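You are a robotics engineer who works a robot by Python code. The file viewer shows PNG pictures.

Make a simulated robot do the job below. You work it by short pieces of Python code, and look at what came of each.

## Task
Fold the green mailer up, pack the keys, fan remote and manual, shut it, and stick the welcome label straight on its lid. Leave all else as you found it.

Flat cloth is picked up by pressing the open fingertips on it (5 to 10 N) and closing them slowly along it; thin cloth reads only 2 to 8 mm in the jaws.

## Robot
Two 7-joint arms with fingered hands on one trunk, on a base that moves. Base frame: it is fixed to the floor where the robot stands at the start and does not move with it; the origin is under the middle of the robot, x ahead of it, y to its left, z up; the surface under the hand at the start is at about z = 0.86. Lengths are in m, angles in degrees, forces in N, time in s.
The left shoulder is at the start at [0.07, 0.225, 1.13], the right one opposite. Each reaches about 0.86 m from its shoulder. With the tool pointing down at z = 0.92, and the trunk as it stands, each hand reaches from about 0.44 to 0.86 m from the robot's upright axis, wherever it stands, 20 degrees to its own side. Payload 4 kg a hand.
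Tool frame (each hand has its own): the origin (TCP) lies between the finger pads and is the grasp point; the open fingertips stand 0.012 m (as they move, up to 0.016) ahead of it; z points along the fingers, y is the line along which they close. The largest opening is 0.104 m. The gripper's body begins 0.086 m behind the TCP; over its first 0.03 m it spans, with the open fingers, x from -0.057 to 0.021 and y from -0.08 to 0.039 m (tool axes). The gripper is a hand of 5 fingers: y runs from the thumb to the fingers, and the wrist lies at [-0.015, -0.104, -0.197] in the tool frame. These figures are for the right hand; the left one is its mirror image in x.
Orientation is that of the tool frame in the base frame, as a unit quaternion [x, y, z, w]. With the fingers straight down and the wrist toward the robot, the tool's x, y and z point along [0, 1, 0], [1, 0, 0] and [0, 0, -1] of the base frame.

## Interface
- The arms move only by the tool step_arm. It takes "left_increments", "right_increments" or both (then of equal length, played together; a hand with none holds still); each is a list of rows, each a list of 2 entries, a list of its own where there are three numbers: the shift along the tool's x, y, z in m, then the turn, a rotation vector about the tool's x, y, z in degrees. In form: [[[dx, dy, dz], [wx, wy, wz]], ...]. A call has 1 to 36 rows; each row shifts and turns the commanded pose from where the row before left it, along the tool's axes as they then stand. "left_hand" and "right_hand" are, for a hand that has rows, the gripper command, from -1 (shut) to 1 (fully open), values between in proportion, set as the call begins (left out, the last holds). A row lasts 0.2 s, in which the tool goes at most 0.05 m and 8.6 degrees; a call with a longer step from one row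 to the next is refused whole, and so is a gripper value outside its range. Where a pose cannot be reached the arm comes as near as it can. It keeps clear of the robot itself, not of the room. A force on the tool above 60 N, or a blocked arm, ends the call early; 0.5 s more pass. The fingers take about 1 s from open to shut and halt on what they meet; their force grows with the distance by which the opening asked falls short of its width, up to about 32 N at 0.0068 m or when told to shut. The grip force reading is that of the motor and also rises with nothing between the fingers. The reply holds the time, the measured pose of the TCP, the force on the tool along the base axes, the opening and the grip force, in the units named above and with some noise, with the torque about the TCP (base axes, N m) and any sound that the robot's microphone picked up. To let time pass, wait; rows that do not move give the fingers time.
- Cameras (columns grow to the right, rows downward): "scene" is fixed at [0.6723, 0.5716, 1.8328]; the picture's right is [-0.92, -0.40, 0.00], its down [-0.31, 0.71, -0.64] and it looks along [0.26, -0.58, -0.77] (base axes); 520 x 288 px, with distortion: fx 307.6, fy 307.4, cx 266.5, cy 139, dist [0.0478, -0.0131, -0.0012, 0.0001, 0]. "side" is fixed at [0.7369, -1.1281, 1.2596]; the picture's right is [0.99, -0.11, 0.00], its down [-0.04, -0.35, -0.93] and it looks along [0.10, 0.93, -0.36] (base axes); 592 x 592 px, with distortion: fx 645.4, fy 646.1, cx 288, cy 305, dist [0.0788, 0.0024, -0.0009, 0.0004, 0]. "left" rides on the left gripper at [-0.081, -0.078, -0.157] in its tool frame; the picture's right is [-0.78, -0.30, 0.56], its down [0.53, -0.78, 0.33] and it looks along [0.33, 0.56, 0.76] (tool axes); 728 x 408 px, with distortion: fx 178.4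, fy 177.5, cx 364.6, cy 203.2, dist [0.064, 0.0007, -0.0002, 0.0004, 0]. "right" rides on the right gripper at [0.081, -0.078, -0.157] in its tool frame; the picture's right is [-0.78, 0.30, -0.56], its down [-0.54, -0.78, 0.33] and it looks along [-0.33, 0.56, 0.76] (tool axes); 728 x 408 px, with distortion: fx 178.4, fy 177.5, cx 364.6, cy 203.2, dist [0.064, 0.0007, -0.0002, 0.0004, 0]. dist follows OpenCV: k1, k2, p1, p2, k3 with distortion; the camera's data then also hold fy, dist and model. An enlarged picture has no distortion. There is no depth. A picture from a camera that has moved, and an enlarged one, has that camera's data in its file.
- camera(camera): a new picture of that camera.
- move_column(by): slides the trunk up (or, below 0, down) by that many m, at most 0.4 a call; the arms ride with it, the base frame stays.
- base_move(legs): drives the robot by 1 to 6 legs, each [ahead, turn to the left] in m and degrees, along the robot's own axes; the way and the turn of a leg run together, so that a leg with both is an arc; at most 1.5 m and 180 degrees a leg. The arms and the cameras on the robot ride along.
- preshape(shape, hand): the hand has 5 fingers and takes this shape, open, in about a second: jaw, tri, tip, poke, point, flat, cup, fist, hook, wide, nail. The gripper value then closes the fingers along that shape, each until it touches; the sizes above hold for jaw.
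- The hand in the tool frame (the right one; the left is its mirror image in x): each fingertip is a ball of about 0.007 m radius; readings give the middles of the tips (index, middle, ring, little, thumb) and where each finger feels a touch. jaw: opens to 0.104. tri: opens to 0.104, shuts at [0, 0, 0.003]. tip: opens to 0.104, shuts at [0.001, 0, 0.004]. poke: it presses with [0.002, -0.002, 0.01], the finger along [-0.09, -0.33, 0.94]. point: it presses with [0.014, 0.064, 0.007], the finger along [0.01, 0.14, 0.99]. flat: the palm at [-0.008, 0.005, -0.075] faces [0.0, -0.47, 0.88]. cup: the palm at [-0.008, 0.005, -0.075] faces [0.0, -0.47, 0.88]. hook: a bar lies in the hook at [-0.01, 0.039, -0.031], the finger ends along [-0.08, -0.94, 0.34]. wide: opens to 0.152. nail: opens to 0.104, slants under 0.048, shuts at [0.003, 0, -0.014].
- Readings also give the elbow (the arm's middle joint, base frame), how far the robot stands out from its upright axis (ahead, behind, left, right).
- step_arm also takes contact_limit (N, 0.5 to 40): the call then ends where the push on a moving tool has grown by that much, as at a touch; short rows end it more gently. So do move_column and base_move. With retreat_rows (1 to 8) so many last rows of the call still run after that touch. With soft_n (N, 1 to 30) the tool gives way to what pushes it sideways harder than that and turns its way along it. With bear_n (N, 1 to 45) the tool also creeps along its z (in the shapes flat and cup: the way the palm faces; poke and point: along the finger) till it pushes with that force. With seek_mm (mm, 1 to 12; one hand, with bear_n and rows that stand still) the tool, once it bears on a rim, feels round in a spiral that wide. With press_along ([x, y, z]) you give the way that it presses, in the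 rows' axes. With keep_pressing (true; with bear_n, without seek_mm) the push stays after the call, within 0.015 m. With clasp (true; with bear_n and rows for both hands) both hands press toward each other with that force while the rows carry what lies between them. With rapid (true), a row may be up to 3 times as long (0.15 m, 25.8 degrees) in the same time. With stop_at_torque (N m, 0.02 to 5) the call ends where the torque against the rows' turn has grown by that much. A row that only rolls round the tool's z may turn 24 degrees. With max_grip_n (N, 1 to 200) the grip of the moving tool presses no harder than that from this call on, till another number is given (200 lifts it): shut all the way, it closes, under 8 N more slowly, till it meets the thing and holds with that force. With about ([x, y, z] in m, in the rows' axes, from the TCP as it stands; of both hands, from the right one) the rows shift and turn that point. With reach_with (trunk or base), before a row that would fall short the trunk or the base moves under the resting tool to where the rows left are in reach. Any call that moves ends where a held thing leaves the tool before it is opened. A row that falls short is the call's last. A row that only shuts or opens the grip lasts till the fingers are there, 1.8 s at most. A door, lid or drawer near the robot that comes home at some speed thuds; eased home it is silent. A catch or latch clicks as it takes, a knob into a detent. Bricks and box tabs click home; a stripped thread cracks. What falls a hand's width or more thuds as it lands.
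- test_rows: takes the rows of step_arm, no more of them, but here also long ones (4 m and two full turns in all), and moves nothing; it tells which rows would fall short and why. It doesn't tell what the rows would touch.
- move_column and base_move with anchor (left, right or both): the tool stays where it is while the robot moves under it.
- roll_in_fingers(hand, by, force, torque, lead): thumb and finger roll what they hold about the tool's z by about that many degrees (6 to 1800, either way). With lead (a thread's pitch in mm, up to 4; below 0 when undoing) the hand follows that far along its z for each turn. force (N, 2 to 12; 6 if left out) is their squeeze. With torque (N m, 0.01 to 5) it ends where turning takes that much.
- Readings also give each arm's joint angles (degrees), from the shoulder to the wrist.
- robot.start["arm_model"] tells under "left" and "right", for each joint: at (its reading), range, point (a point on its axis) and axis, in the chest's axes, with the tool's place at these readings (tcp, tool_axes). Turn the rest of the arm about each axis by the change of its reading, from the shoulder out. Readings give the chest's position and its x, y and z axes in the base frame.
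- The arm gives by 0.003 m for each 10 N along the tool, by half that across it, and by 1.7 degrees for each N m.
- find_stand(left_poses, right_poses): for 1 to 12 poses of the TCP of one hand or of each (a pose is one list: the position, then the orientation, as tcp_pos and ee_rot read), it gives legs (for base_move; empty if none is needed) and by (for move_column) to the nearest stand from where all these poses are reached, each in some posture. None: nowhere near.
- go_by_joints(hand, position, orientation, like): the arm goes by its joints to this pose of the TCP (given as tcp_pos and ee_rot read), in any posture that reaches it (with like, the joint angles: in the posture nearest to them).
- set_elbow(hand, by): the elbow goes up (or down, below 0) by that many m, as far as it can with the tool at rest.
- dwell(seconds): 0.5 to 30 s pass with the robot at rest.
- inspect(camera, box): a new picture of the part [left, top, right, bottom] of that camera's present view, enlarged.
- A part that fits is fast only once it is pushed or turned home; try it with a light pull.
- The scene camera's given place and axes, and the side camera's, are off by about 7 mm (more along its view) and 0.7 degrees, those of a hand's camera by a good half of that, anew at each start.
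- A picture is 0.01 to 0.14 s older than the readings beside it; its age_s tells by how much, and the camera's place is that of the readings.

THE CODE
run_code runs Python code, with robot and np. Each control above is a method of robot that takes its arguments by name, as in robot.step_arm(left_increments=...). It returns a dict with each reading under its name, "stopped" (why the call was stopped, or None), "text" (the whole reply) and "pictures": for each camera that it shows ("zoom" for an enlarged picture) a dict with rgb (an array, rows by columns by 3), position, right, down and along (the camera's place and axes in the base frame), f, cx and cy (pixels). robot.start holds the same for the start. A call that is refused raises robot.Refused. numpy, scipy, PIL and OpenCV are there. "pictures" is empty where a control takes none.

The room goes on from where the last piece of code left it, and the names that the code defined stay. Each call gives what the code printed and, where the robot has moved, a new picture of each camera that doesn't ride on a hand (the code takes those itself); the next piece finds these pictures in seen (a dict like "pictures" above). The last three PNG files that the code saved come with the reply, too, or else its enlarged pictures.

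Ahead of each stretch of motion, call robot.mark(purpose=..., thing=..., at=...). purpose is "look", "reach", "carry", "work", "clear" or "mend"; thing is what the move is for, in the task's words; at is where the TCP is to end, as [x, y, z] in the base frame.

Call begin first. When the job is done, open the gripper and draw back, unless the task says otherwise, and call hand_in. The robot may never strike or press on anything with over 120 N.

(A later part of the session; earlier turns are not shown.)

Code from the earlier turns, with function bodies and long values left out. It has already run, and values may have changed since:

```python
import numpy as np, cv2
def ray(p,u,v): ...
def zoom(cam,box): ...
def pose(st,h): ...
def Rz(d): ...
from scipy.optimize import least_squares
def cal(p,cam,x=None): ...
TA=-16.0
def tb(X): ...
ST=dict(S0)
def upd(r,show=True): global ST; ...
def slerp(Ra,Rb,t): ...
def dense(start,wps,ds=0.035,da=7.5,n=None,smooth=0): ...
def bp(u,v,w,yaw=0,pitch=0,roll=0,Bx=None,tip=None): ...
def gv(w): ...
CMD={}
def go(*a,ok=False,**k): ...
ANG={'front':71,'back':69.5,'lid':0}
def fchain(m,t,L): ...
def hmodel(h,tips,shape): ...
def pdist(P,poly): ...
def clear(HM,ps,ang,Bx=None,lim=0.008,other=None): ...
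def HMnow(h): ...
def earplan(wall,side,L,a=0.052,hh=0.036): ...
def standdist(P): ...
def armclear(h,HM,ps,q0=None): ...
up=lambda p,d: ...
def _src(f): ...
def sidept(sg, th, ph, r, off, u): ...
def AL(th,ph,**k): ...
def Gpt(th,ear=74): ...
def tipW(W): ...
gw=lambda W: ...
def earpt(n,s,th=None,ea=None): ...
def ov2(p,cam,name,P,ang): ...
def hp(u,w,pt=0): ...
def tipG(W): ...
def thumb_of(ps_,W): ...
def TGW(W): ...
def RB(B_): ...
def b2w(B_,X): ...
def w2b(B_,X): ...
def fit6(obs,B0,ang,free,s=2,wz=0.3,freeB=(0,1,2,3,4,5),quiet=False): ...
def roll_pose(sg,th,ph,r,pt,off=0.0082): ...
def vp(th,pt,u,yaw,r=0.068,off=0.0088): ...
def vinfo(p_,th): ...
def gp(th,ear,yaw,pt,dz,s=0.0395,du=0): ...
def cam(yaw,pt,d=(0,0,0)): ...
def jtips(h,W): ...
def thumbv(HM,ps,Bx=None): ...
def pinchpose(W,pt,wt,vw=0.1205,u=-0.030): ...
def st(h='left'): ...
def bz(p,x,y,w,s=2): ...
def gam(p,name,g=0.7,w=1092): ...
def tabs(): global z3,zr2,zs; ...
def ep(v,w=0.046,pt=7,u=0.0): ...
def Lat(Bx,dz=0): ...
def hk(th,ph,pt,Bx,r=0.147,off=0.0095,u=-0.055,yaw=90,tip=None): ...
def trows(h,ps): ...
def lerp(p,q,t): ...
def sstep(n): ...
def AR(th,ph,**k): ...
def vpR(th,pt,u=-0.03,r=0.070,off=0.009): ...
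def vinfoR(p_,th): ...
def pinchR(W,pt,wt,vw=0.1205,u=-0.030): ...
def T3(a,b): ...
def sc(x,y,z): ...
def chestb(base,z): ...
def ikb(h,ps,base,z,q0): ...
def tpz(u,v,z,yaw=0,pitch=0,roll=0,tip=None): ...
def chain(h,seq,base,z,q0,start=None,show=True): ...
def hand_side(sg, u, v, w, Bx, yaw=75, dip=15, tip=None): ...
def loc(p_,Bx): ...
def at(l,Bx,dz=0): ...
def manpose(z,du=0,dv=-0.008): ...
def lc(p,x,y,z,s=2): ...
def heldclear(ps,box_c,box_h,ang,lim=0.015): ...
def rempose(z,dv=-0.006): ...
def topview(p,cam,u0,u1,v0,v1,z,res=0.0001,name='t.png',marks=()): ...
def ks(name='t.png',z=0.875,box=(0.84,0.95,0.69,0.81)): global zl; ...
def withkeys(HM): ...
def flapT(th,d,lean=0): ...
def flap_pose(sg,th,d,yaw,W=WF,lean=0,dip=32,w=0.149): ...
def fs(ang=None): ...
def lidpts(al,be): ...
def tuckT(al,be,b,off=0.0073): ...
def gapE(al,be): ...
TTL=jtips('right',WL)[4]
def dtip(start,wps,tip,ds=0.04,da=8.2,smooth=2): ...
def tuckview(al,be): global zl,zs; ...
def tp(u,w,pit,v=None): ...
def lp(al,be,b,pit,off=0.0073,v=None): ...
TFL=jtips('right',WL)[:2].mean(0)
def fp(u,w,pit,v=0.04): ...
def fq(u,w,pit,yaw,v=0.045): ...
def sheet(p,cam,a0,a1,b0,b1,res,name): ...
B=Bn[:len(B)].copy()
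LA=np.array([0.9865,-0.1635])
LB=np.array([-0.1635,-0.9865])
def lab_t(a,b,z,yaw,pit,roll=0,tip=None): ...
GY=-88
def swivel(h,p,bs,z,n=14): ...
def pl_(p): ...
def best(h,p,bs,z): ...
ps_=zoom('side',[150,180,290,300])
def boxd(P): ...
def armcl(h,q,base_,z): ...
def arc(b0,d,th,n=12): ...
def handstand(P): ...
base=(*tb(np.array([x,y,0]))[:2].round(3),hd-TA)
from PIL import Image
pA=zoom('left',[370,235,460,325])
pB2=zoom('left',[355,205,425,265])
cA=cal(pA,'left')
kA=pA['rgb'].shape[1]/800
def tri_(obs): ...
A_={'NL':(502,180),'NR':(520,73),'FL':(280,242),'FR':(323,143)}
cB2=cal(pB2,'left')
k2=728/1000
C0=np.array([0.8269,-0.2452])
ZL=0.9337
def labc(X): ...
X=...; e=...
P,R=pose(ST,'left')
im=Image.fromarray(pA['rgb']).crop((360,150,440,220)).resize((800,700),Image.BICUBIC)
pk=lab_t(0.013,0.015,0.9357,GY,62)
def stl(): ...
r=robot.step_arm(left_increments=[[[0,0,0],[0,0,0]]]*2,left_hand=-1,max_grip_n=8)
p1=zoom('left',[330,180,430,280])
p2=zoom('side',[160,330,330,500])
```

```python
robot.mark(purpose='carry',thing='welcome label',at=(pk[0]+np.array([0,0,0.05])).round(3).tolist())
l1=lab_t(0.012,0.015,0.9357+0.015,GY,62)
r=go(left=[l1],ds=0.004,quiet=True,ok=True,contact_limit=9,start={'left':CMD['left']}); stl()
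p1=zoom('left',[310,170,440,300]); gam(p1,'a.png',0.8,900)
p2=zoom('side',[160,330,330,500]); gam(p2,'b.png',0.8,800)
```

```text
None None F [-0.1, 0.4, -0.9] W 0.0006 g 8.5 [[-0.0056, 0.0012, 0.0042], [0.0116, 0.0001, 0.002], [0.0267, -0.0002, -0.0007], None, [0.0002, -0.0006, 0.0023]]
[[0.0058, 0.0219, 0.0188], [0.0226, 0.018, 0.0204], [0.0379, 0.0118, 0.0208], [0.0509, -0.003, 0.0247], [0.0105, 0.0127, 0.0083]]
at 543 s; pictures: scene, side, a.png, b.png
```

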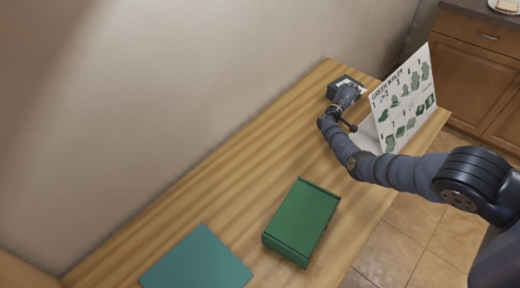

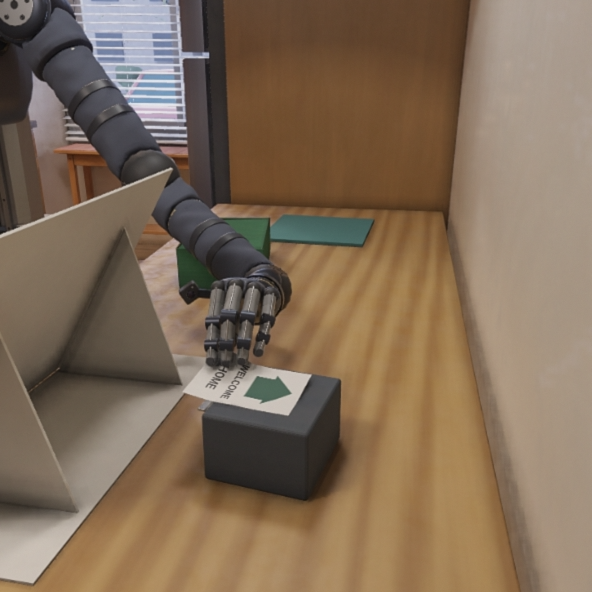

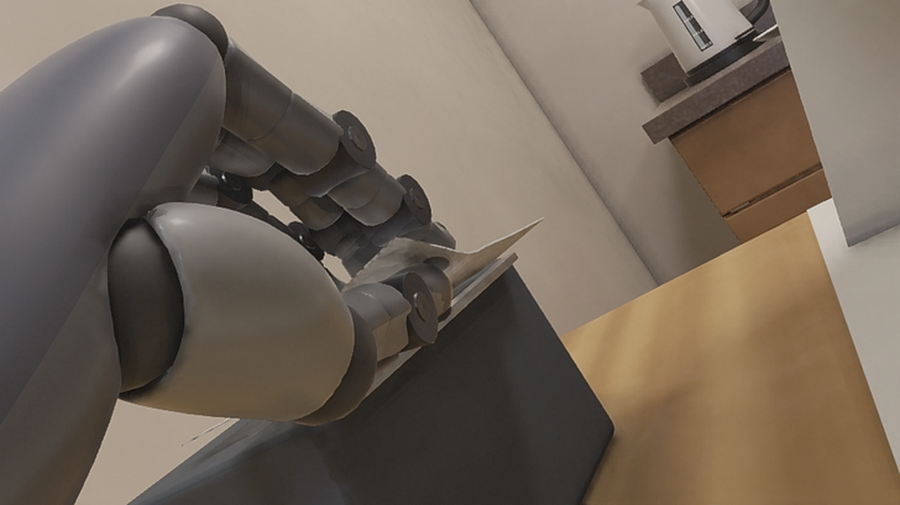

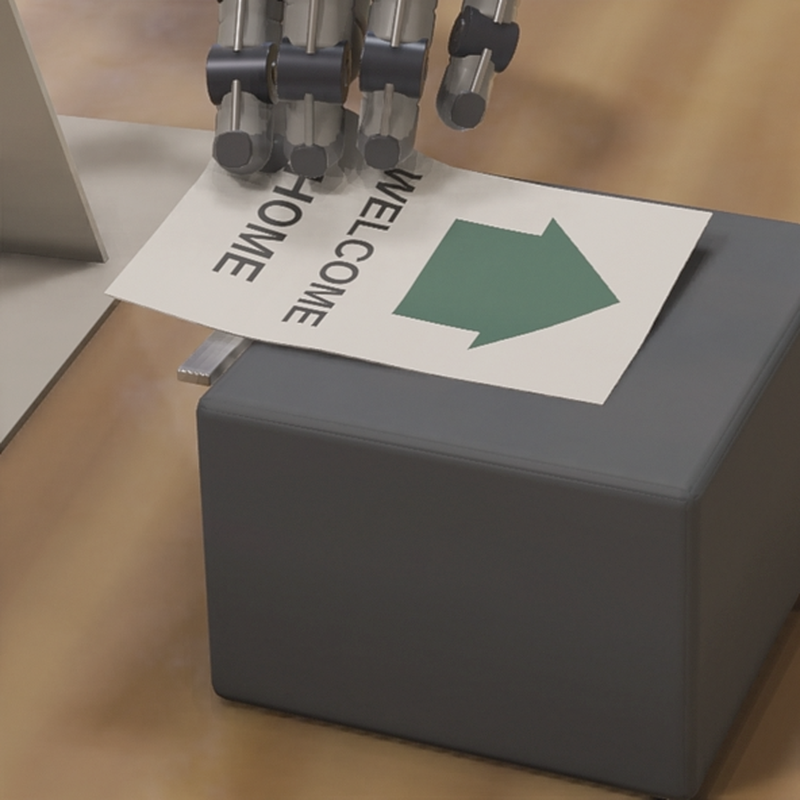

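```python
l2=lab_t(0.008,0.012,0.9357+0.045,GY,62); l3=lab_t(0.004,-0.005,0.9357+0.085,GY,62)
r=go(left=[l2,l3],ds=0.009,quiet=True,ok=True,start={'left':CMD['left']}); stl()
p1=zoom('left',[290,150,460,320]); gam(p1,'a.png',0.8,900)
p2=zoom('side',[150,260,350,460]); gam(p2,'b.png',0.8,800)
p3=zoom('scene',[310,60,390,130]); gam(p3,'c.png',0.8,800)
```

```text
None None F [0.7, 0.1, -0.1] W 0.0013 g 8.0 [[-0.0077, 0.0005, 0.0028], None, [0.0269, -0.0003, -0.002], None, [-0.0009, -0.0007, 0.003]]
[[-0.0031, 0.0012, 0.089], [0.0148, -0.0019, 0.0908], [0.0302, -0.0079, 0.0921], [0.0432, -0.0227, 0.096], [0.0014, -0.0065, 0.0802]]
at 545 s; pictures: scene, side, a.png, b.png, c.png
```

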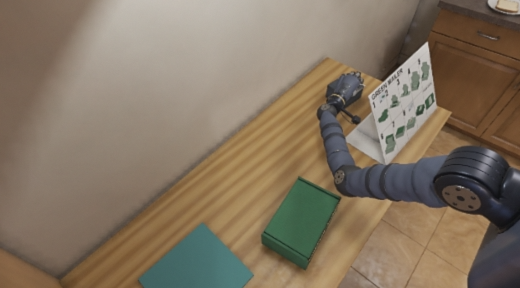

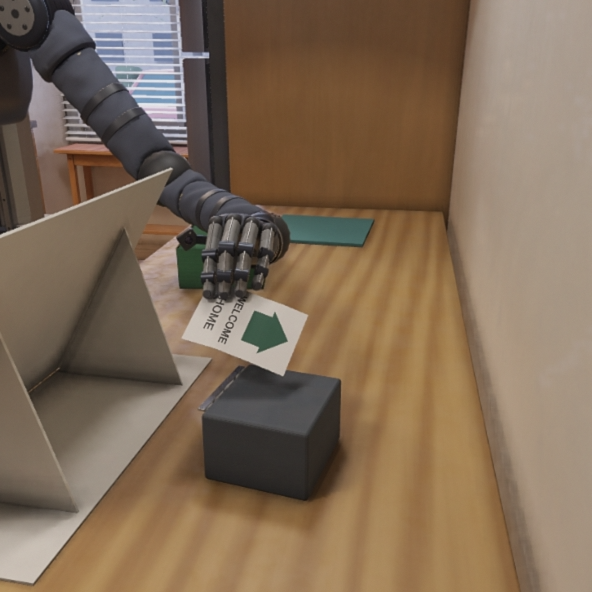

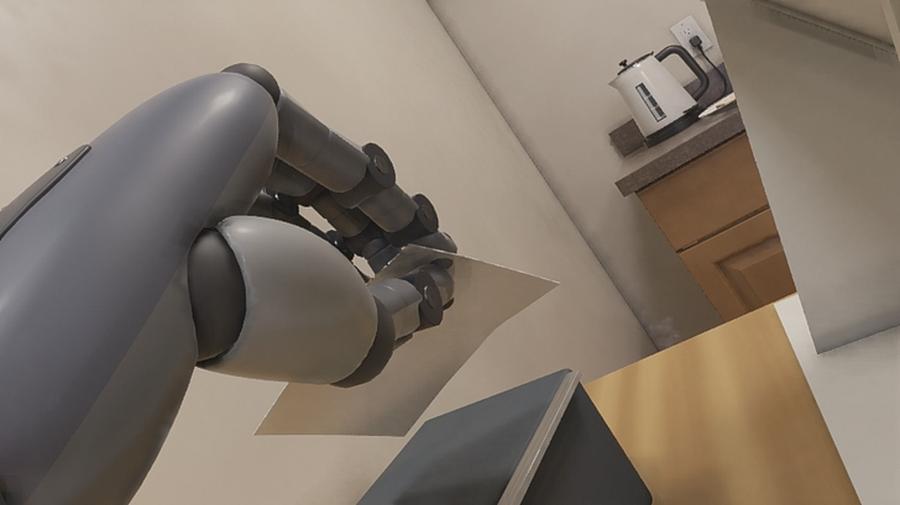

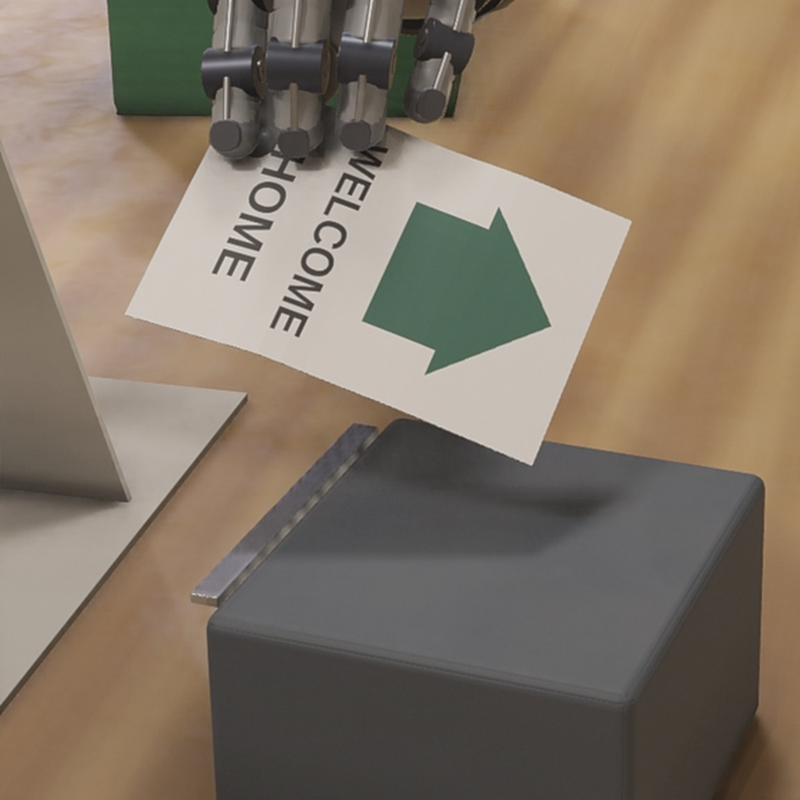

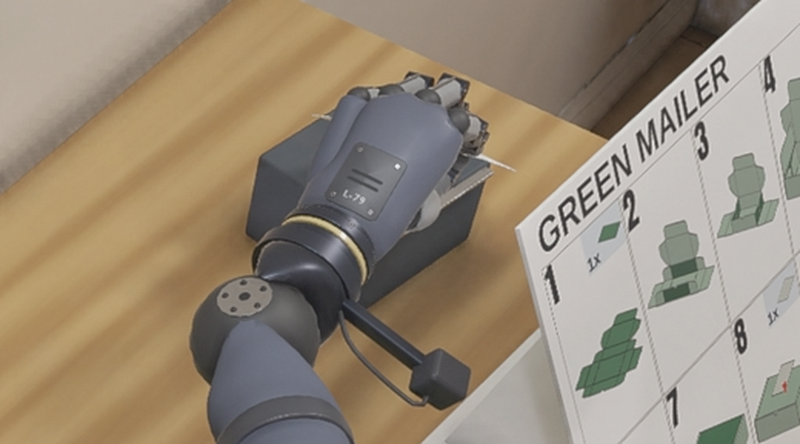

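```python
c1=cal(p1,'left'); c2=cal(p2,'side'); k1=728/900; k2=592/800
L_={'NR':(559,282),'FR':(404,436),'FL':(255,434)}; S_={'NR':(125,315),'FR':(533,465),'FL':(631,221)}
P,R=pose(ST,'left'); LT={}
for k in L_:
    X,e=tri_([(c1,np.array(L_[k])*k1),(c2,np.array(S_[k])*k2)]); LT[k]=R.T@(X-P); print(k,labc(X).round(4),e,'tool',LT[k].round(4))
print(np.linalg.norm(LT['NR']-LT['FR']),np.linalg.norm(LT['FL']-LT['FR']),np.linalg.norm(LT['NR']-LT['FL']),np.hypot(0.1135,0.0765))
o=np.array(c1['position']); d=ray(c1,409*k1,246*k1); d/=np.linalg.norm(d)
for s in np.arange(0.16,0.2,0.004):
    X=R.T@(o+s*d-P); print(round(s,3),X.round(4),np.linalg.norm(X-LT['NR']).round(4),np.linalg.norm(X-LT['FL']).round(4))
print(ST['left_fingertips'])
```

```text
NR [-0.0156  0.0436  0.0501] [0.0, 0.0] tool [-0.028  -0.0115  0.0566]
FR [0.0927 0.0335 0.0193] [0.0007, 0.0007] tool [ 0.0801 -0.0333  0.0816]
FL [ 0.0994 -0.027   0.0637] [0.0011, 0.0011] tool [ 0.0988 -0.0217  0.0095]
0.11308587123596732 0.07535420484713748 0.13562188589074767 0.13687402967692594
0.16 [-0.0136 -0.0067 -0.0248] 0.0827 0.1185
0.164 [-0.0119 -0.0049 -0.0216] 0.0801 0.1162
0.168 [-0.0101 -0.0032 -0.0184] 0.0775 0.114
0.172 [-0.0084 -0.0015 -0.0153] 0.0751 0.1119
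0.176 [-0.0067  0.0002 -0.0121] 0.0729 0.1099
0.18 [-0.0049  0.002  -0.0089] 0.0707 0.108
0.184 [-0.0032  0.0037 -0.0058] 0.0688 0.1062
0.188 [-0.0015  0.0054 -0.0026] 0.067 0.1046
0.192 [0.0003 0.0071 0.0005] 0.0655 0.1031
0.196 [0.002  0.0089 0.0037] 0.0641 0.1017
0.2 [0.0038 0.0106 0.0069] 0.063 0.1004
[[-0.0071, 0.0042, 0.0038], [0.011, 0.006, 0.0034], [0.0273, 0.0058, 0.0003], [0.043, 0.0035, -0.012], [-0.0012, -0.0067, 0.0021]]
at 545 s; pictures: none, as the robot has not moved
```

```python
o=np.array(c1['position']); LT['NL']=R.T@(o+0.170*d-P); print(LT)
pc_=zoom('scene',[245,165,355,275]); gam(pc_,'a.png',0.6,1040); print(pc_['rgb'].shape,ps_['rgb'].shape)
gam(ps_,'b.png',0.6,1184)
print(B, ANG)
```

```text
{'NR': array([-0.028 , -0.0115,  0.0566]), 'FR': array([ 0.0801, -0.0333,  0.0816]), 'FL': array([ 0.0988, -0.0217,  0.0095]), 'NL': array([-0.0093, -0.0024, -0.0169])}
(289, 520, 3) (592, 592, 3)
[ 0.7547  0.1208  0.86   -7.7371] {'front': 89, 'back': 90, 'lid': 92, 'beL': 90, 'feL': 90, 'beR': 90, 'feR': 90, 'outL': 90, 'spL': 90, 'inL': 90, 'outR': 90, 'spR': 90, 'inR': 90, 'duL': np.float64(90.99948930922302), 'duR': np.float64(90.75566252170324), 'tuck': 88}
at 545 s; pictures: a.png, b.png
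```

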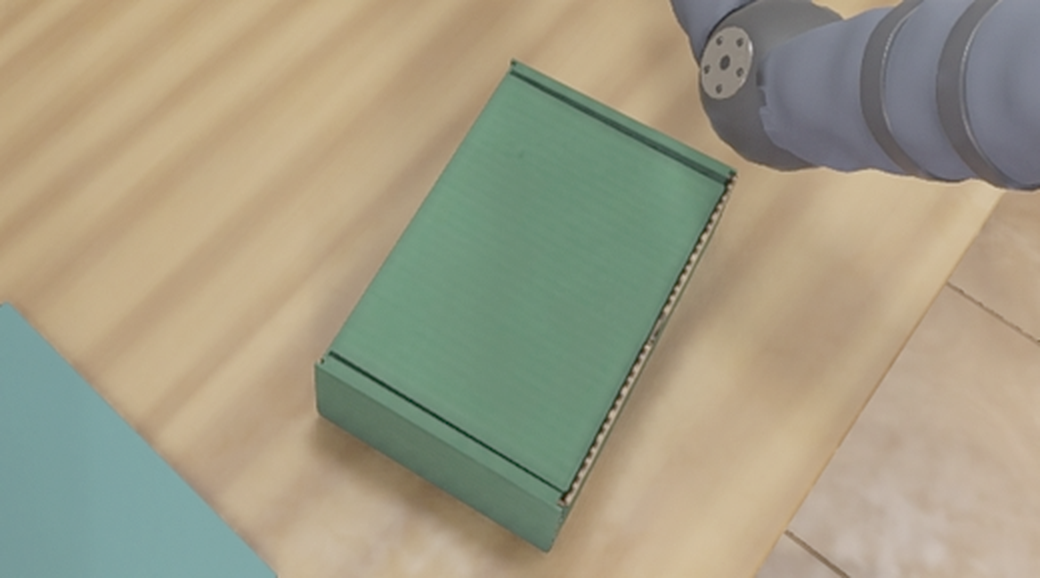

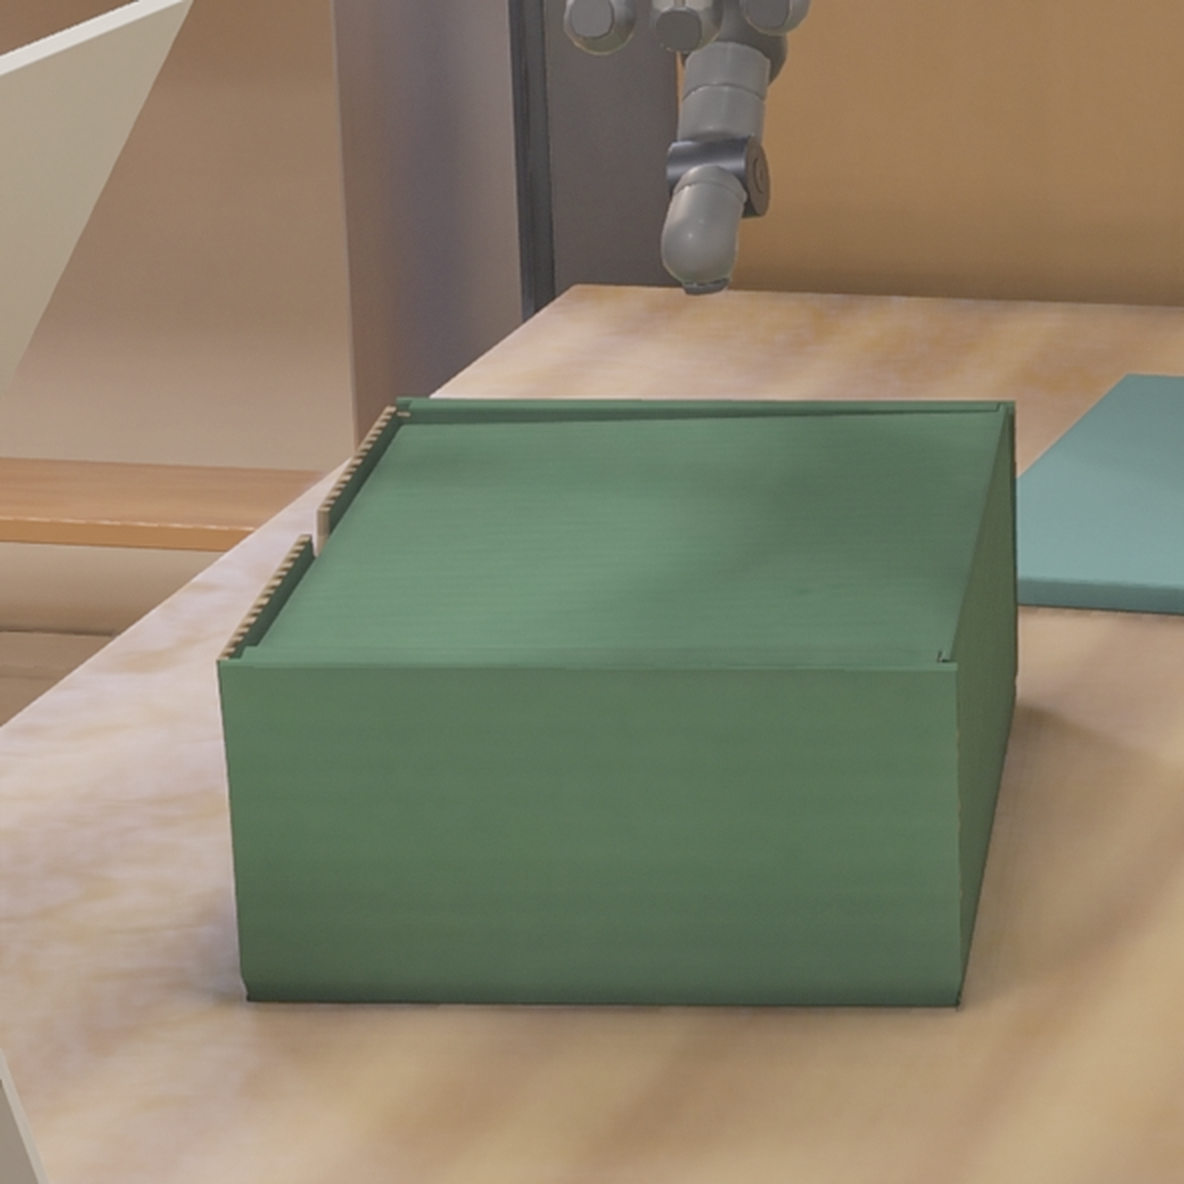

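```python
cs=cal(ps_,'side'); cc=cal(pc_,'scene')
OB=[(cs,(218,660),(-.078,-.119,.0795)),(cs,(957,665),(.078,-.119,.0795)),(cs,(247,1001),(-.0768,-.119,0)),(cs,(960,1007),(.0768,-.119,0)),(cs,(399,398),(-.078,.119,.0795)),(cs,(1014,402),(.078,.119,.0795)),
    (cc,(513,60),(.078,-.119,.0795)),(cc,(737,174),(-.078,-.119,.0795)),(cc,(315,364),(.078,.119,.0795)),(cc,(560,507),(-.078,.119,.0795)),(cc,(548,552),(-.0768,.119,0))]
def resb(x):
    Bx=np.array([x[0],x[1],0.86,x[2]]); out=[]
    for c,px,X in OB:
        d_=ray(c,px[0]/2,px[1]/2); d_=d_/np.linalg.norm(d_); out+=list(np.cross(b2w(Bx,X)-np.array(c['position']),d_))
    return np.array(out)
o_=least_squares(resb,[B[0],B[1],B[3]],x_scale='jac'); print(o_.x,B,(1000*np.linalg.norm(o_.fun.reshape(-1,3),axis=1)).round(1))
Bn=np.array([o_.x[0],o_.x[1],0.86,o_.x[2]]); print(tb(Bn[:3]),Bn[3]+16)
def onv(c,px,v,Bx):
    o=w2b(Bx,np.array(c['position'])); d_=Rz(Bx[3]).T@ray(c,*px); return o+d_*(v-o[1])/d_[1]
for px in ((404,424),(600,421),(800,417),(995,413)): print('lid left edge',onv(cs,np.array(px)/2,0.1083,Bn).round(4))
for px in ((412,402),(995,404)): print('rim inner',onv(cs,np.array(px)/2,0.1095,Bn).round(4))
```

```text
[ 0.754   0.1248 -7.8009] [ 0.7547  0.1208  0.86   -7.7371] [3.6 3.6 1.1 1.6 3.1 3.3 1.7 2.3 2.1 1.5 1.1]
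[0.6904 0.3278 0.86  ] 8.199081395540595
lid left edge [-0.0751  0.1083  0.0722]
lid left edge [-0.0256  0.1083  0.0732]
lid left edge [0.0248 0.1083 0.0745]
lid left edge [0.0738 0.1083 0.0758]
rim inner [-0.073   0.1095  0.0775]
rim inner [0.0737 0.1095 0.0778]
at 545 s; pictures: none, as the robot has not moved
```

```python
def resb(x):
    Bx=np.array([x[0],x[1],0.86,x[2]]); out=[]
    for c,px,X in OB:
        X=(X[0],X[1],x[3] if X[2]>0 else x[4])
        d_=ray(c,px[0]/2,px[1]/2); d_=d_/np.linalg.norm(d_); out+=list(np.cross(b2w(Bx,X)-np.array(c['position']),d_))
    return np.array(out)
o_=least_squares(resb,[B[0],B[1],B[3],0.079,0],x_scale='jac'); print(o_.x,(1000*np.linalg.norm(o_.fun.reshape(-1,3),axis=1)).round(1))
B=np.array([o_.x[0],o_.x[1],0.86,o_.x[2]]); print(tb(B[:3]),B[3]+16)
print(TFL,TTL)
```

```text
[ 0.7541  0.1245 -7.8131  0.076  -0.0008] [0.9 0.3 0.7 1.1 0.4 0.3 0.3 0.8 1.2 1.7 1.1]
[0.6906 0.3275 0.86  ] 8.186930128296787
[-0.0025  0.059   0.0035] [ 0.    -0.06   0.002]
at 545 s; pictures: none, as the robot has not moved
```

```python
def wl_(u): return 0.0745+0.025*u
UC,VC=-0.001,-0.019; HLn,HWn=0.1135/2,0.0762/2
def place(th,LT,dz=0,dv=0):
    ea=LT['FR']-LT['NR']; ea/=np.linalg.norm(ea); eb=(LT['NL']+LT['FL']-LT['NR']-LT['FR']); eb-=ea*(eb@ea); eb/=np.linalg.norm(eb)
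    Mt=np.array([ea,eb,np.cross(ea,eb)]).T
    Ea=np.array([1,0,0.025]); Ea/=np.linalg.norm(Ea); En=np.cross(Ea,[0,1,0]); Eb=np.cos(np.radians(th))*np.array([0,1.,0])+np.sin(np.radians(th))*En
    Mw=Rz(B[3])@np.array([Ea,Eb,np.cross(Ea,Eb)]).T; R_=Mw@Mt.T
    return b2w(B,[UC,VC-HWn+dv,wl_(UC)+dz])-R_@((LT['NR']+LT['FR'])/2),R_
HL=HMnow('left'); N_,C_,r_=HL
for th in (22,25,28,31,34):
    Pp=place(th,LT); zax=Rz(B[3]).T@Pp[1][:,2]
    print(th,w2b(B,Pp[0]).round(4),'z',zax.round(2),'pitch',np.degrees(np.arccos(-zax[2])).round(1),'wrist',w2b(B,Pp[0]+Pp[1]@np.array([.015,-.104,-.197])).round(3),clear(HL,Pp,ANG,lim=0.03))
```

```text
22 [-0.0462 -0.0009  0.1019] z [ 0.23 -0.96 -0.19] pitch 79.1 wrist [-0.054  0.215  0.045] palm-spL:-13 palm-outL:-11 palm-inL:-10 palm-feL:-7 wrist-outL:-3 palm-lid:-3 palm-duL:-2 wrist-spL:-2 wrist-feL:-1 palm-front:-0 thumb1-lid:1 wrist-table:3 wrist-inL:3 cam-table:5 palm-tuck:5 thumb1-front:6 thumb1-tuck:6 thumb2-lid:7 thumb1-inL:7 wrist-duL:7 thumb1-spL:7 thumb1-duL:8 wrist-lid:9 thumb3-lid:9 wrist-front:10 thumb1-outL:12 thumb1-feL:12 thumb2-tuck:15 thumb2-front:16 wrist-tuck:19 thumb3-tuck:23 index3-lid:23 thumb3-front:24 middle3-lid:29 index3-front:29 index3-tuck:30
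25 [-0.0463 -0.0025  0.1048] z [ 0.23 -0.94 -0.24] pitch 76.2 wrist [-0.054  0.216  0.059] palm-spL:-4 wrist-outL:-3 palm-outL:-2 wrist-spL:-2 palm-inL:-2 wrist-feL:1 palm-feL:3 wrist-inL:3 palm-lid:5 palm-front:5 palm-duL:6 thumb1-lid:9 wrist-duL:9 wrist-lid:10 wrist-front:10 thumb1-front:11 palm-tuck:11 thumb2-lid:12 thumb1-inL:13 thumb1-spL:13 thumb1-tuck:13 thumb3-lid:13 thumb1-duL:15 cam-table:16 wrist-table:17 thumb1-outL:17 thumb1-feL:18 thumb2-front:19 thumb2-tuck:20 wrist-tuck:20 thumb3-tuck:25 index3-lid:25 thumb3-front:26
28 [-0.0464 -0.0042  0.1076] z [ 0.23 -0.93 -0.29] pitch 73.3 wrist [-0.055  0.216  0.073] wrist-outL:0 wrist-spL:1 wrist-feL:5 wrist-inL:6 palm-spL:6 palm-outL:7 palm-inL:7 palm-feL:12 wrist-duL:13 wrist-front:13 palm-front:13 palm-lid:13 wrist-lid:13 palm-duL:14 thumb1-lid:17 thumb2-lid:17 thumb3-lid:17 thumb1-front:17 palm-tuck:18 thumb1-spL:19 thumb1-inL:20 thumb1-tuck:20 thumb1-duL:22 wrist-tuck:23 thumb2-front:23 thumb1-outL:24 thumb2-tuck:25 thumb1-feL:25 index3-lid:28 thumb3-front:28 thumb3-tuck:28 cam-table:28
31 [-0.0465 -0.0061  0.1103] z [ 0.23 -0.91 -0.34] pitch 70.4 wrist [-0.055  0.216  0.087] wrist-outL:6 wrist-spL:6 wrist-inL:10 wrist-feL:11 palm-spL:15 palm-inL:16 palm-outL:16 wrist-front:17 wrist-duL:18 wrist-lid:18 thumb2-lid:21 palm-feL:21 palm-front:21 thumb3-lid:21 palm-lid:21 palm-duL:23 thumb1-lid:23 thumb1-front:24 palm-tuck:26 thumb1-spL:27 thumb1-inL:27 wrist-tuck:27 thumb1-tuck:28 thumb2-front:28 thumb1-duL:30 thumb2-tuck:30
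34 [-0.0465 -0.0081  0.1129] z [ 0.23 -0.89 -0.38] pitch 67.5 wrist [-0.055  0.215  0.102] wrist-spL:13 wrist-outL:13 wrist-inL:17 wrist-feL:19 wrist-front:23 palm-spL:24 wrist-lid:24 thumb3-lid:24 wrist-duL:24 thumb2-lid:24 palm-inL:25 palm-outL:25 thumb1-lid:29 palm-front:29 palm-feL:30 palm-lid:30
at 545 s; pictures: none, as the robot has not moved
```

```python
q=np.array(ST['left_joint angles'],float); qr=np.array(ST['right_joint angles'],float)
plc=place(32,LT); hovp=up(plc,[0,0,0.035])
Ph2=tpz(0.81,-0.06,1.10,-84,60)
Wp=0.072
Tp=jtips('right',Wp); print(Tp.round(4))
pin=bp(UC,VC-HWn+0.009,wl_(0)+0.007,3,1.4,0,tip=(Tp[0]+Tp[4])/2)
for th_,dd in ((59,-0.045),(70,-0.05),(80,-0.055),(90,-0.06)):
  for zt in (1.31,1.27,1.22):
    q0=q.copy(); ee=0; mm=99; mn=np.array([9,9,9.]); rate=0
    for d_ in dense(pose(ST,'left'),[Ph2],0.04,10):
        q0,e,m,el=ikb('left',d_,base,1.31,q0); ee=max(ee,e); mm=min(mm,m); mn=np.minimum(mn,armcl('left',q0,base,1.31))
    pth=arc(base,dd,th_)
    for b_ in pth:
        q1,e,m,el=ikb('left',Ph2,b_,1.31,q0); rate=max(rate,abs(q1-q0).max()/(th_/12)); q0=q1; ee=max(ee,e); mm=min(mm,m); mn=np.minimum(mn,armcl('left',q0,b_,1.31))
    qt=q0.copy(); et=ee; ee=0; m2=np.array([9,9,9.]); vmax=0
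    for d_ in dense(up(Ph2,[0,0,zt-1.31]),[up(plc,[0.01,-0.05,0.09]),hovp,plc],0.04,10):
        q0,e,m,el=ikb('left',d_,pth[-1],zt,q0); ee=max(ee,e); mm=min(mm,m); m2=np.minimum(m2,armcl('left',q0,pth[-1],zt)); vmax=max(vmax,tb(el)[1])
    q2,e2,m3,el2=ikb('right',pin,pth[-1],zt,qr)
    print(np.round(pth[-1],3),zt,'turn',round(rate,1),round(et,4),mn.round(2),'| L',q0.round().astype(int),round(ee,4),round(mm),m2.round(3)[:2],tb(el).round(2),round(vmax,2),'| R',round(e2,4),round(m3),tb(el2).round(2))
```

```text
[[ 0.006   0.043   0.0042]
 [-0.011   0.043   0.0049]
 [-0.0277  0.044   0.0009]
 [-0.0427  0.0425 -0.016 ]
 [ 0.     -0.044   0.0032]]
[  0.161   0.332 -31.6  ] 1.31 turn 2.2 0.0 [0.06 0.13 0.11] | L [ -21   19   15   98  134  -62 -125] 0.0 29 [0.049 0.044] [0.32 0.63 1.01] 0.65 | R 0.0 12 [0.36 0.04 1.11]
[  0.161   0.332 -31.6  ] 1.27 turn 2.2 0.0 [0.06 0.13 0.11] | L [ -23   21   16  106  134  -58 -119] 0.0 26 [0.035 0.044] [0.32 0.65 0.98] 0.67 | R 0.0 12 [0.37 0.03 1.09]
[  0.161   0.332 -31.6  ] 1.22 turn 2.2 0.0 [0.06 0.13 0.11] | L [ -24   25   18  114  134  -52 -112] 0.0 20 [-0.005  0.04 ] [0.32 0.66 0.94] 0.68 | R 0.0 12 [0.38 0.02 1.07]
[  0.155   0.333 -20.6  ] 1.31 turn 3.4 0.0077 [0.06 0.13 0.11] | L [  -9   23   -2   93  134  -59 -125] 0.0 12 [0.049 0.044] [0.32 0.65 1.01] 0.67 | R 0.0 24 [0.38 0.02 1.09]
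[  0.155   0.333 -20.6  ] 1.27 turn 3.4 0.0077 [0.06 0.13 0.11] | L [  -9   26   -2  100  134  -54 -119] 0.0 12 [0.047 0.044] [0.32 0.66 0.97] 0.68 | R 0.0 24 [0.39 0.02 1.07]
[  0.155   0.333 -20.6  ] 1.22 turn 3.4 0.0077 [0.06 0.13 0.11] | L [  -9   30   -1  108  134  -48 -113] 0.0 12 [0.013 0.038] [0.33 0.68 0.94] 0.7 | R 0.0 24 [0.41 0.01 1.05]
[  0.15    0.333 -10.6  ] 1.31 turn 4.0 0.0451 [0.06 0.13 0.11] | L [  43    7  -18    2  134 -104 -152] 0.1496 0 [-0.034 -0.048] [0.5  0.53 1.08] 0.53 | R 0.0 35 [0.4  0.01 1.08]
[  0.15    0.333 -10.6  ] 1.27 turn 4.0 0.0451 [0.06 0.13 0.11] | L [  46    7  -18    2  134 -105 -149] 0.1677 0 [-0.026 -0.048] [0.51 0.53 1.06] 0.53 | R 0.0 35 [0.41 0.   1.06]
[  0.15    0.333 -10.6  ] 1.22 turn 4.0 0.0451 [0.06 0.13 0.11] | L [  51    7  -18    2  134 -106 -143] 0.1873 0 [-0.01  -0.048] [0.53 0.53 1.03] 0.53 | R 0.0 30 [ 0.43 -0.    1.03]
[ 0.144  0.333 -0.6  ] 1.31 turn 3.2 0.1647 [0.06 0.13 0.11] | L [  16   17  -29   76  134  -60 -125] 0.126 0 [0.049 0.044] [0.32 0.64 1.01] 0.66 | R 0.0 38 [ 0.42 -0.01  1.08]
[ 0.144  0.333 -0.6  ] 1.27 turn 3.2 0.1647 [0.06 0.13 0.11] | L [  16   20  -30   84  134  -54 -119] 0.1219 0 [0.049 0.044] [0.32 0.66 0.97] 0.68 | R 0.0 33 [ 0.43 -0.01  1.06]
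[ 0.144  0.333 -0.6  ] 1.22 turn 3.2 0.1647 [0.06 0.13 0.11] | L [  19   24  -31   92  134  -48 -112] 0.1264 0 [0.029 0.038] [0.33 0.68 0.94] 0.7 | R 0.0 27 [ 0.45 -0.01  1.03]
at 545 s; pictures: none, as the robot has not moved
```

```python
Ph2=tpz(0.80,-0.04,1.10,-83,59)
robot.mark(purpose='carry',thing='welcome label',at=hovp[0].round(3).tolist())
r=go(left=[tpz(0.825,-0.17,1.065,-87,61),Ph2],ds=0.035,smooth=2,quiet=True,ok=True); print(r['stopped'],r.get('left_touch'),ST['left_gripper_width'])
if not r['stopped']:
    r=robot.base_move(legs=[[-0.047,65]],anchor='left'); upd(r,False); print(r['stopped'],r.get('cut short'),r.get('left_touch'))
    x,y,hd=ST['robot x, y, heading']; base=(*tb(np.array([x,y,0]))[:2].round(3),hd-TA); print(base,tb(np.array(ST['left_elbow'])).round(3),ST['left_joint angles'],tb(pose(ST,'left')[0]).round(3),tb(pose(ST,'right')[0]).round(3))
p1=zoom('left',[290,150,460,320]); gam(p1,'a.png',0.8,900)
```

```text
None [[-0.0062, -0.0001, 0.003], None, [0.0269, 0.0, -0.0011], None, [-0.001, -0.0011, 0.0032]] 0.0013
None None [[-0.0072, -0.0017, 0.0024], None, [0.0259, 0.0001, -0.0016], None, [-0.0005, -0.0011, 0.0026]]
(np.float64(0.159), np.float64(0.335), -24.0) [0.561 0.411 1.117] [51.3, 3.5, -32.1, 47.1, 122.8, -37.3, -93.4] [ 0.807 -0.023  1.099] [ 0.362 -0.147  1.14 ]
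at 558 s; pictures: scene, side, a.png
```

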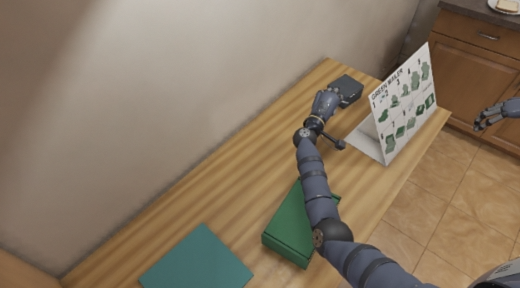

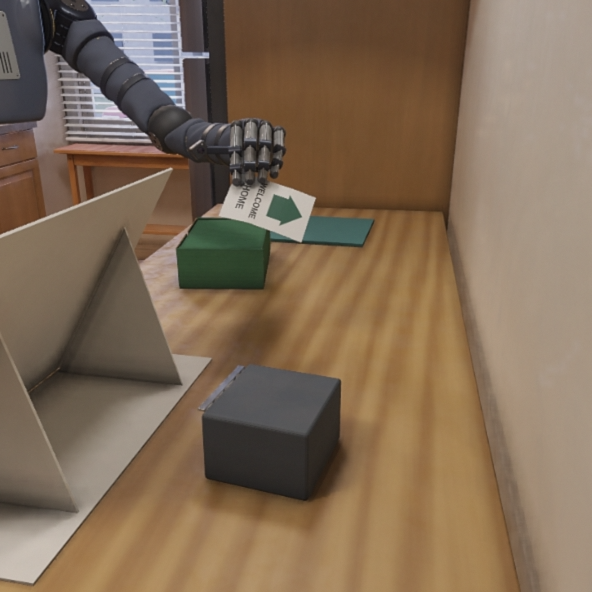

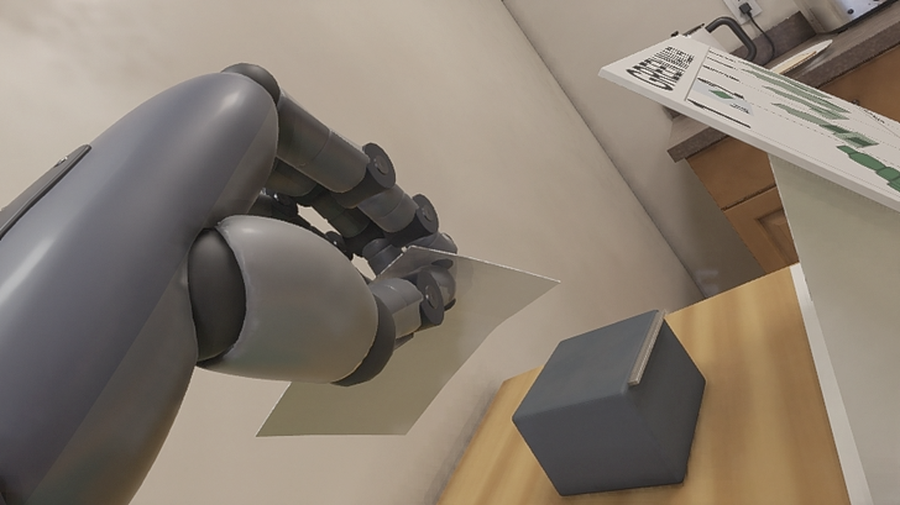

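```python
plc=place(32,LT); hovp=up(plc,[0,0,0.03])
wait=up(pin,[-0.025,-0.085,0.095])
SL=pose(ST,'left'); SR=pose(ST,'right')
midL=(up(plc,[0.02,-0.09,0.10])[0],slerp(SL[1],plc[1],0.75))
wl=dense(SL,[midL,hovp],0.032,6,smooth=3); n=len(wl)
midR=(tpz(0.52,0.02,1.10)[0],slerp(SR[1],wait[1],0.55))
wr=dense(SR,[midR,wait],0.04,7,n=n,smooth=3)
wl=wl+[wl[-1]]*2; wr=[SR]*2+wr
HR=hmodel('right',jtips('right',Wp),'jaw')
q0=np.array(ST['left_joint angles'],float)
for a,b in zip(wl,wr):
    q0,e,m,el=ikb('left',a,base,1.31,q0)
    Lw=np.array([a[0]+a[1]@LT[k] for k in LT]); Wr=b[0]+HR[1]@b[1].T
    print(tb(a[0]).round(3),tb(b[0]).round(3),np.round(armcl('left',q0,base,1.31),3)[:2],round(m),'lab-hand',np.linalg.norm(Lw[:,None]-Wr[None],axis=-1).min().round(3),'labz',w2b(B,Lw)[:,2].min().round(3),'stand',(standdist(Wr)-HR[2]).min().round(3),clear(HL,a,ANG,lim=0.02,other=(HR,b)))
rt=go(left=wl,right=wr,ds=0.049,da=8.5,test=True)
print(clear(HL,up(plc,[0,0.002,-0.005]),ANG,lim=0.015,other=(HR,pin)))
```

```text
[0.793 0.005 1.096] [ 0.362 -0.147  1.14 ] [0.107 0.184] 32 lab-hand 0.384 labz 0.168 stand 0.276 
[0.779 0.032 1.093] [ 0.362 -0.147  1.14 ] [0.092 0.167] 36 lab-hand 0.381 labz 0.168 stand 0.276 
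[0.765 0.059 1.09 ] [ 0.387 -0.121  1.134] [0.084 0.154] 40 lab-hand 0.347 labz 0.167 stand 0.252 
[0.751 0.086 1.087] [ 0.412 -0.095  1.128] [0.079 0.143] 43 lab-hand 0.314 labz 0.167 stand 0.229 
[0.737 0.113 1.084] [ 0.437 -0.068  1.121] [0.076 0.134] 42 lab-hand 0.282 labz 0.167 stand 0.206 
[0.723 0.14  1.081] [ 0.461 -0.042  1.115] [0.075 0.128] 41 lab-hand 0.249 labz 0.167 stand 0.182 
[0.709 0.167 1.078] [ 0.486 -0.016  1.109] [0.074 0.127] 39 lab-hand 0.218 labz 0.167 stand 0.162 
[0.696 0.194 1.074] [0.511 0.01  1.102] [0.073 0.127] 38 lab-hand 0.19 labz 0.166 stand 0.148 
[0.683 0.22  1.067] [0.536 0.036 1.094] [0.068 0.126] 35 lab-hand 0.166 labz 0.162 stand 0.138 
[0.672 0.245 1.055] [0.561 0.062 1.085] [0.057 0.122] 33 lab-hand 0.149 labz 0.152 stand 0.135 
[0.663 0.268 1.038] [0.586 0.087 1.076] [0.048 0.113] 31 lab-hand 0.14 labz 0.138 stand 0.141 
[0.654 0.291 1.02 ] [0.61  0.113 1.067] [0.048 0.095] 30 lab-hand 0.14 labz 0.121 stand 0.155 
[0.646 0.314 1.001] [0.635 0.138 1.058] [0.057 0.074] 29 lab-hand 0.148 labz 0.103 stand 0.176 
[0.646 0.314 1.001] [0.66  0.164 1.049] [0.057 0.074] 30 lab-hand 0.133 labz 0.103 stand 0.193 
[0.646 0.314 1.001] [0.685 0.189 1.04 ] [0.057 0.074] 30 lab-hand 0.107 labz 0.103 stand 0.213 
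15 rows: every row is in reach
wrist-outL:6 wrist-spL:6 wrist-inL:11 wrist-feL:11 palm-spL:13 palm-outL:14 palm-inL:14
at 558 s; pictures: scene, side
```

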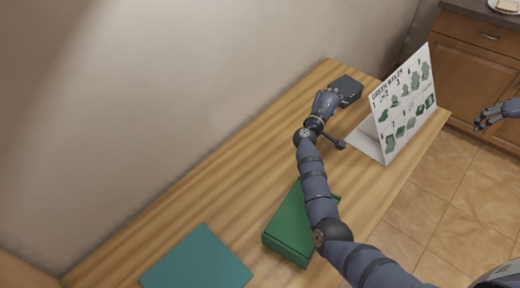

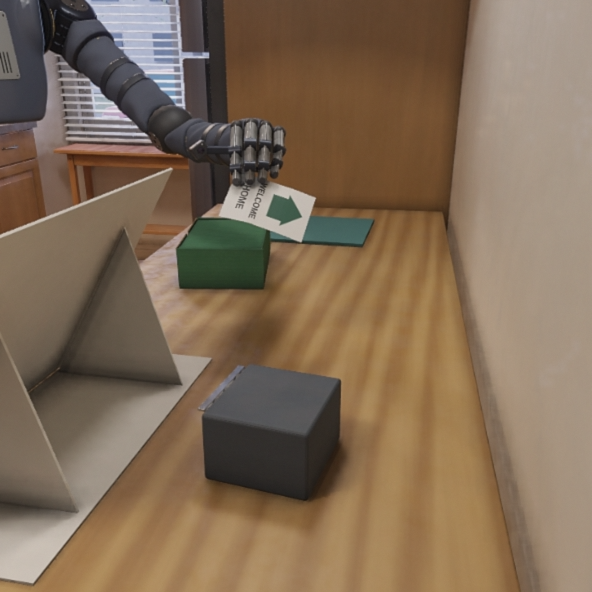

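```python
r=go(left=wl,right=wr,ds=0.049,da=8.5,quiet=True,ok=True,right_hand=gv(Wp)); fs()
print(tb(np.array(ST['left_elbow'])).round(3),ST['left_joint angles'],ST['right_joint angles'])
p1=zoom('left',[290,150,460,320]); gam(p1,'a.png',0.7,1456)
p2=zoom('side',[165,165,285,285]); gam(p2,'b.png',0.6,1184)
p3=zoom('scene',[245,165,355,275]); gam(p3,'c.png',0.6,1040)
p4=robot.camera(camera='right')['pictures']['right']
```

```text
None None FL [ 0.3 -0.8 -0.2] FR [ 0.3  0.1 -0.3]
L [[-0.0066, -0.0014, 0.0028], None, [0.0267, 0.0004, -0.0014], None, [-0.001, -0.0009, 0.0029]] R None
   W 0.0006 g 8.5 fing [-0.0396 -0.012   0.1473] thumb [-0.0403 -0.0059  0.1364] tips y [ 0.0042  0.006   0.0055  0.0035 -0.0069]
   W 0.0716 g 0.1 fing [ 0.0184 -0.1347  0.1755] thumb [-0.0689 -0.1371  0.1748] tips y [ 0.0429  0.0438  0.0421  0.0446 -0.0439]
[0.331 0.662 1.018] [-13.0, 26.3, 2.3, 99.9, 136.8, -55.0, -122.0] [56.2, 9.6, -62.2, 95.2, 34.7, -78.7, 33.6]
at 562 s; pictures: scene, side, a.png, b.png, c.png
```

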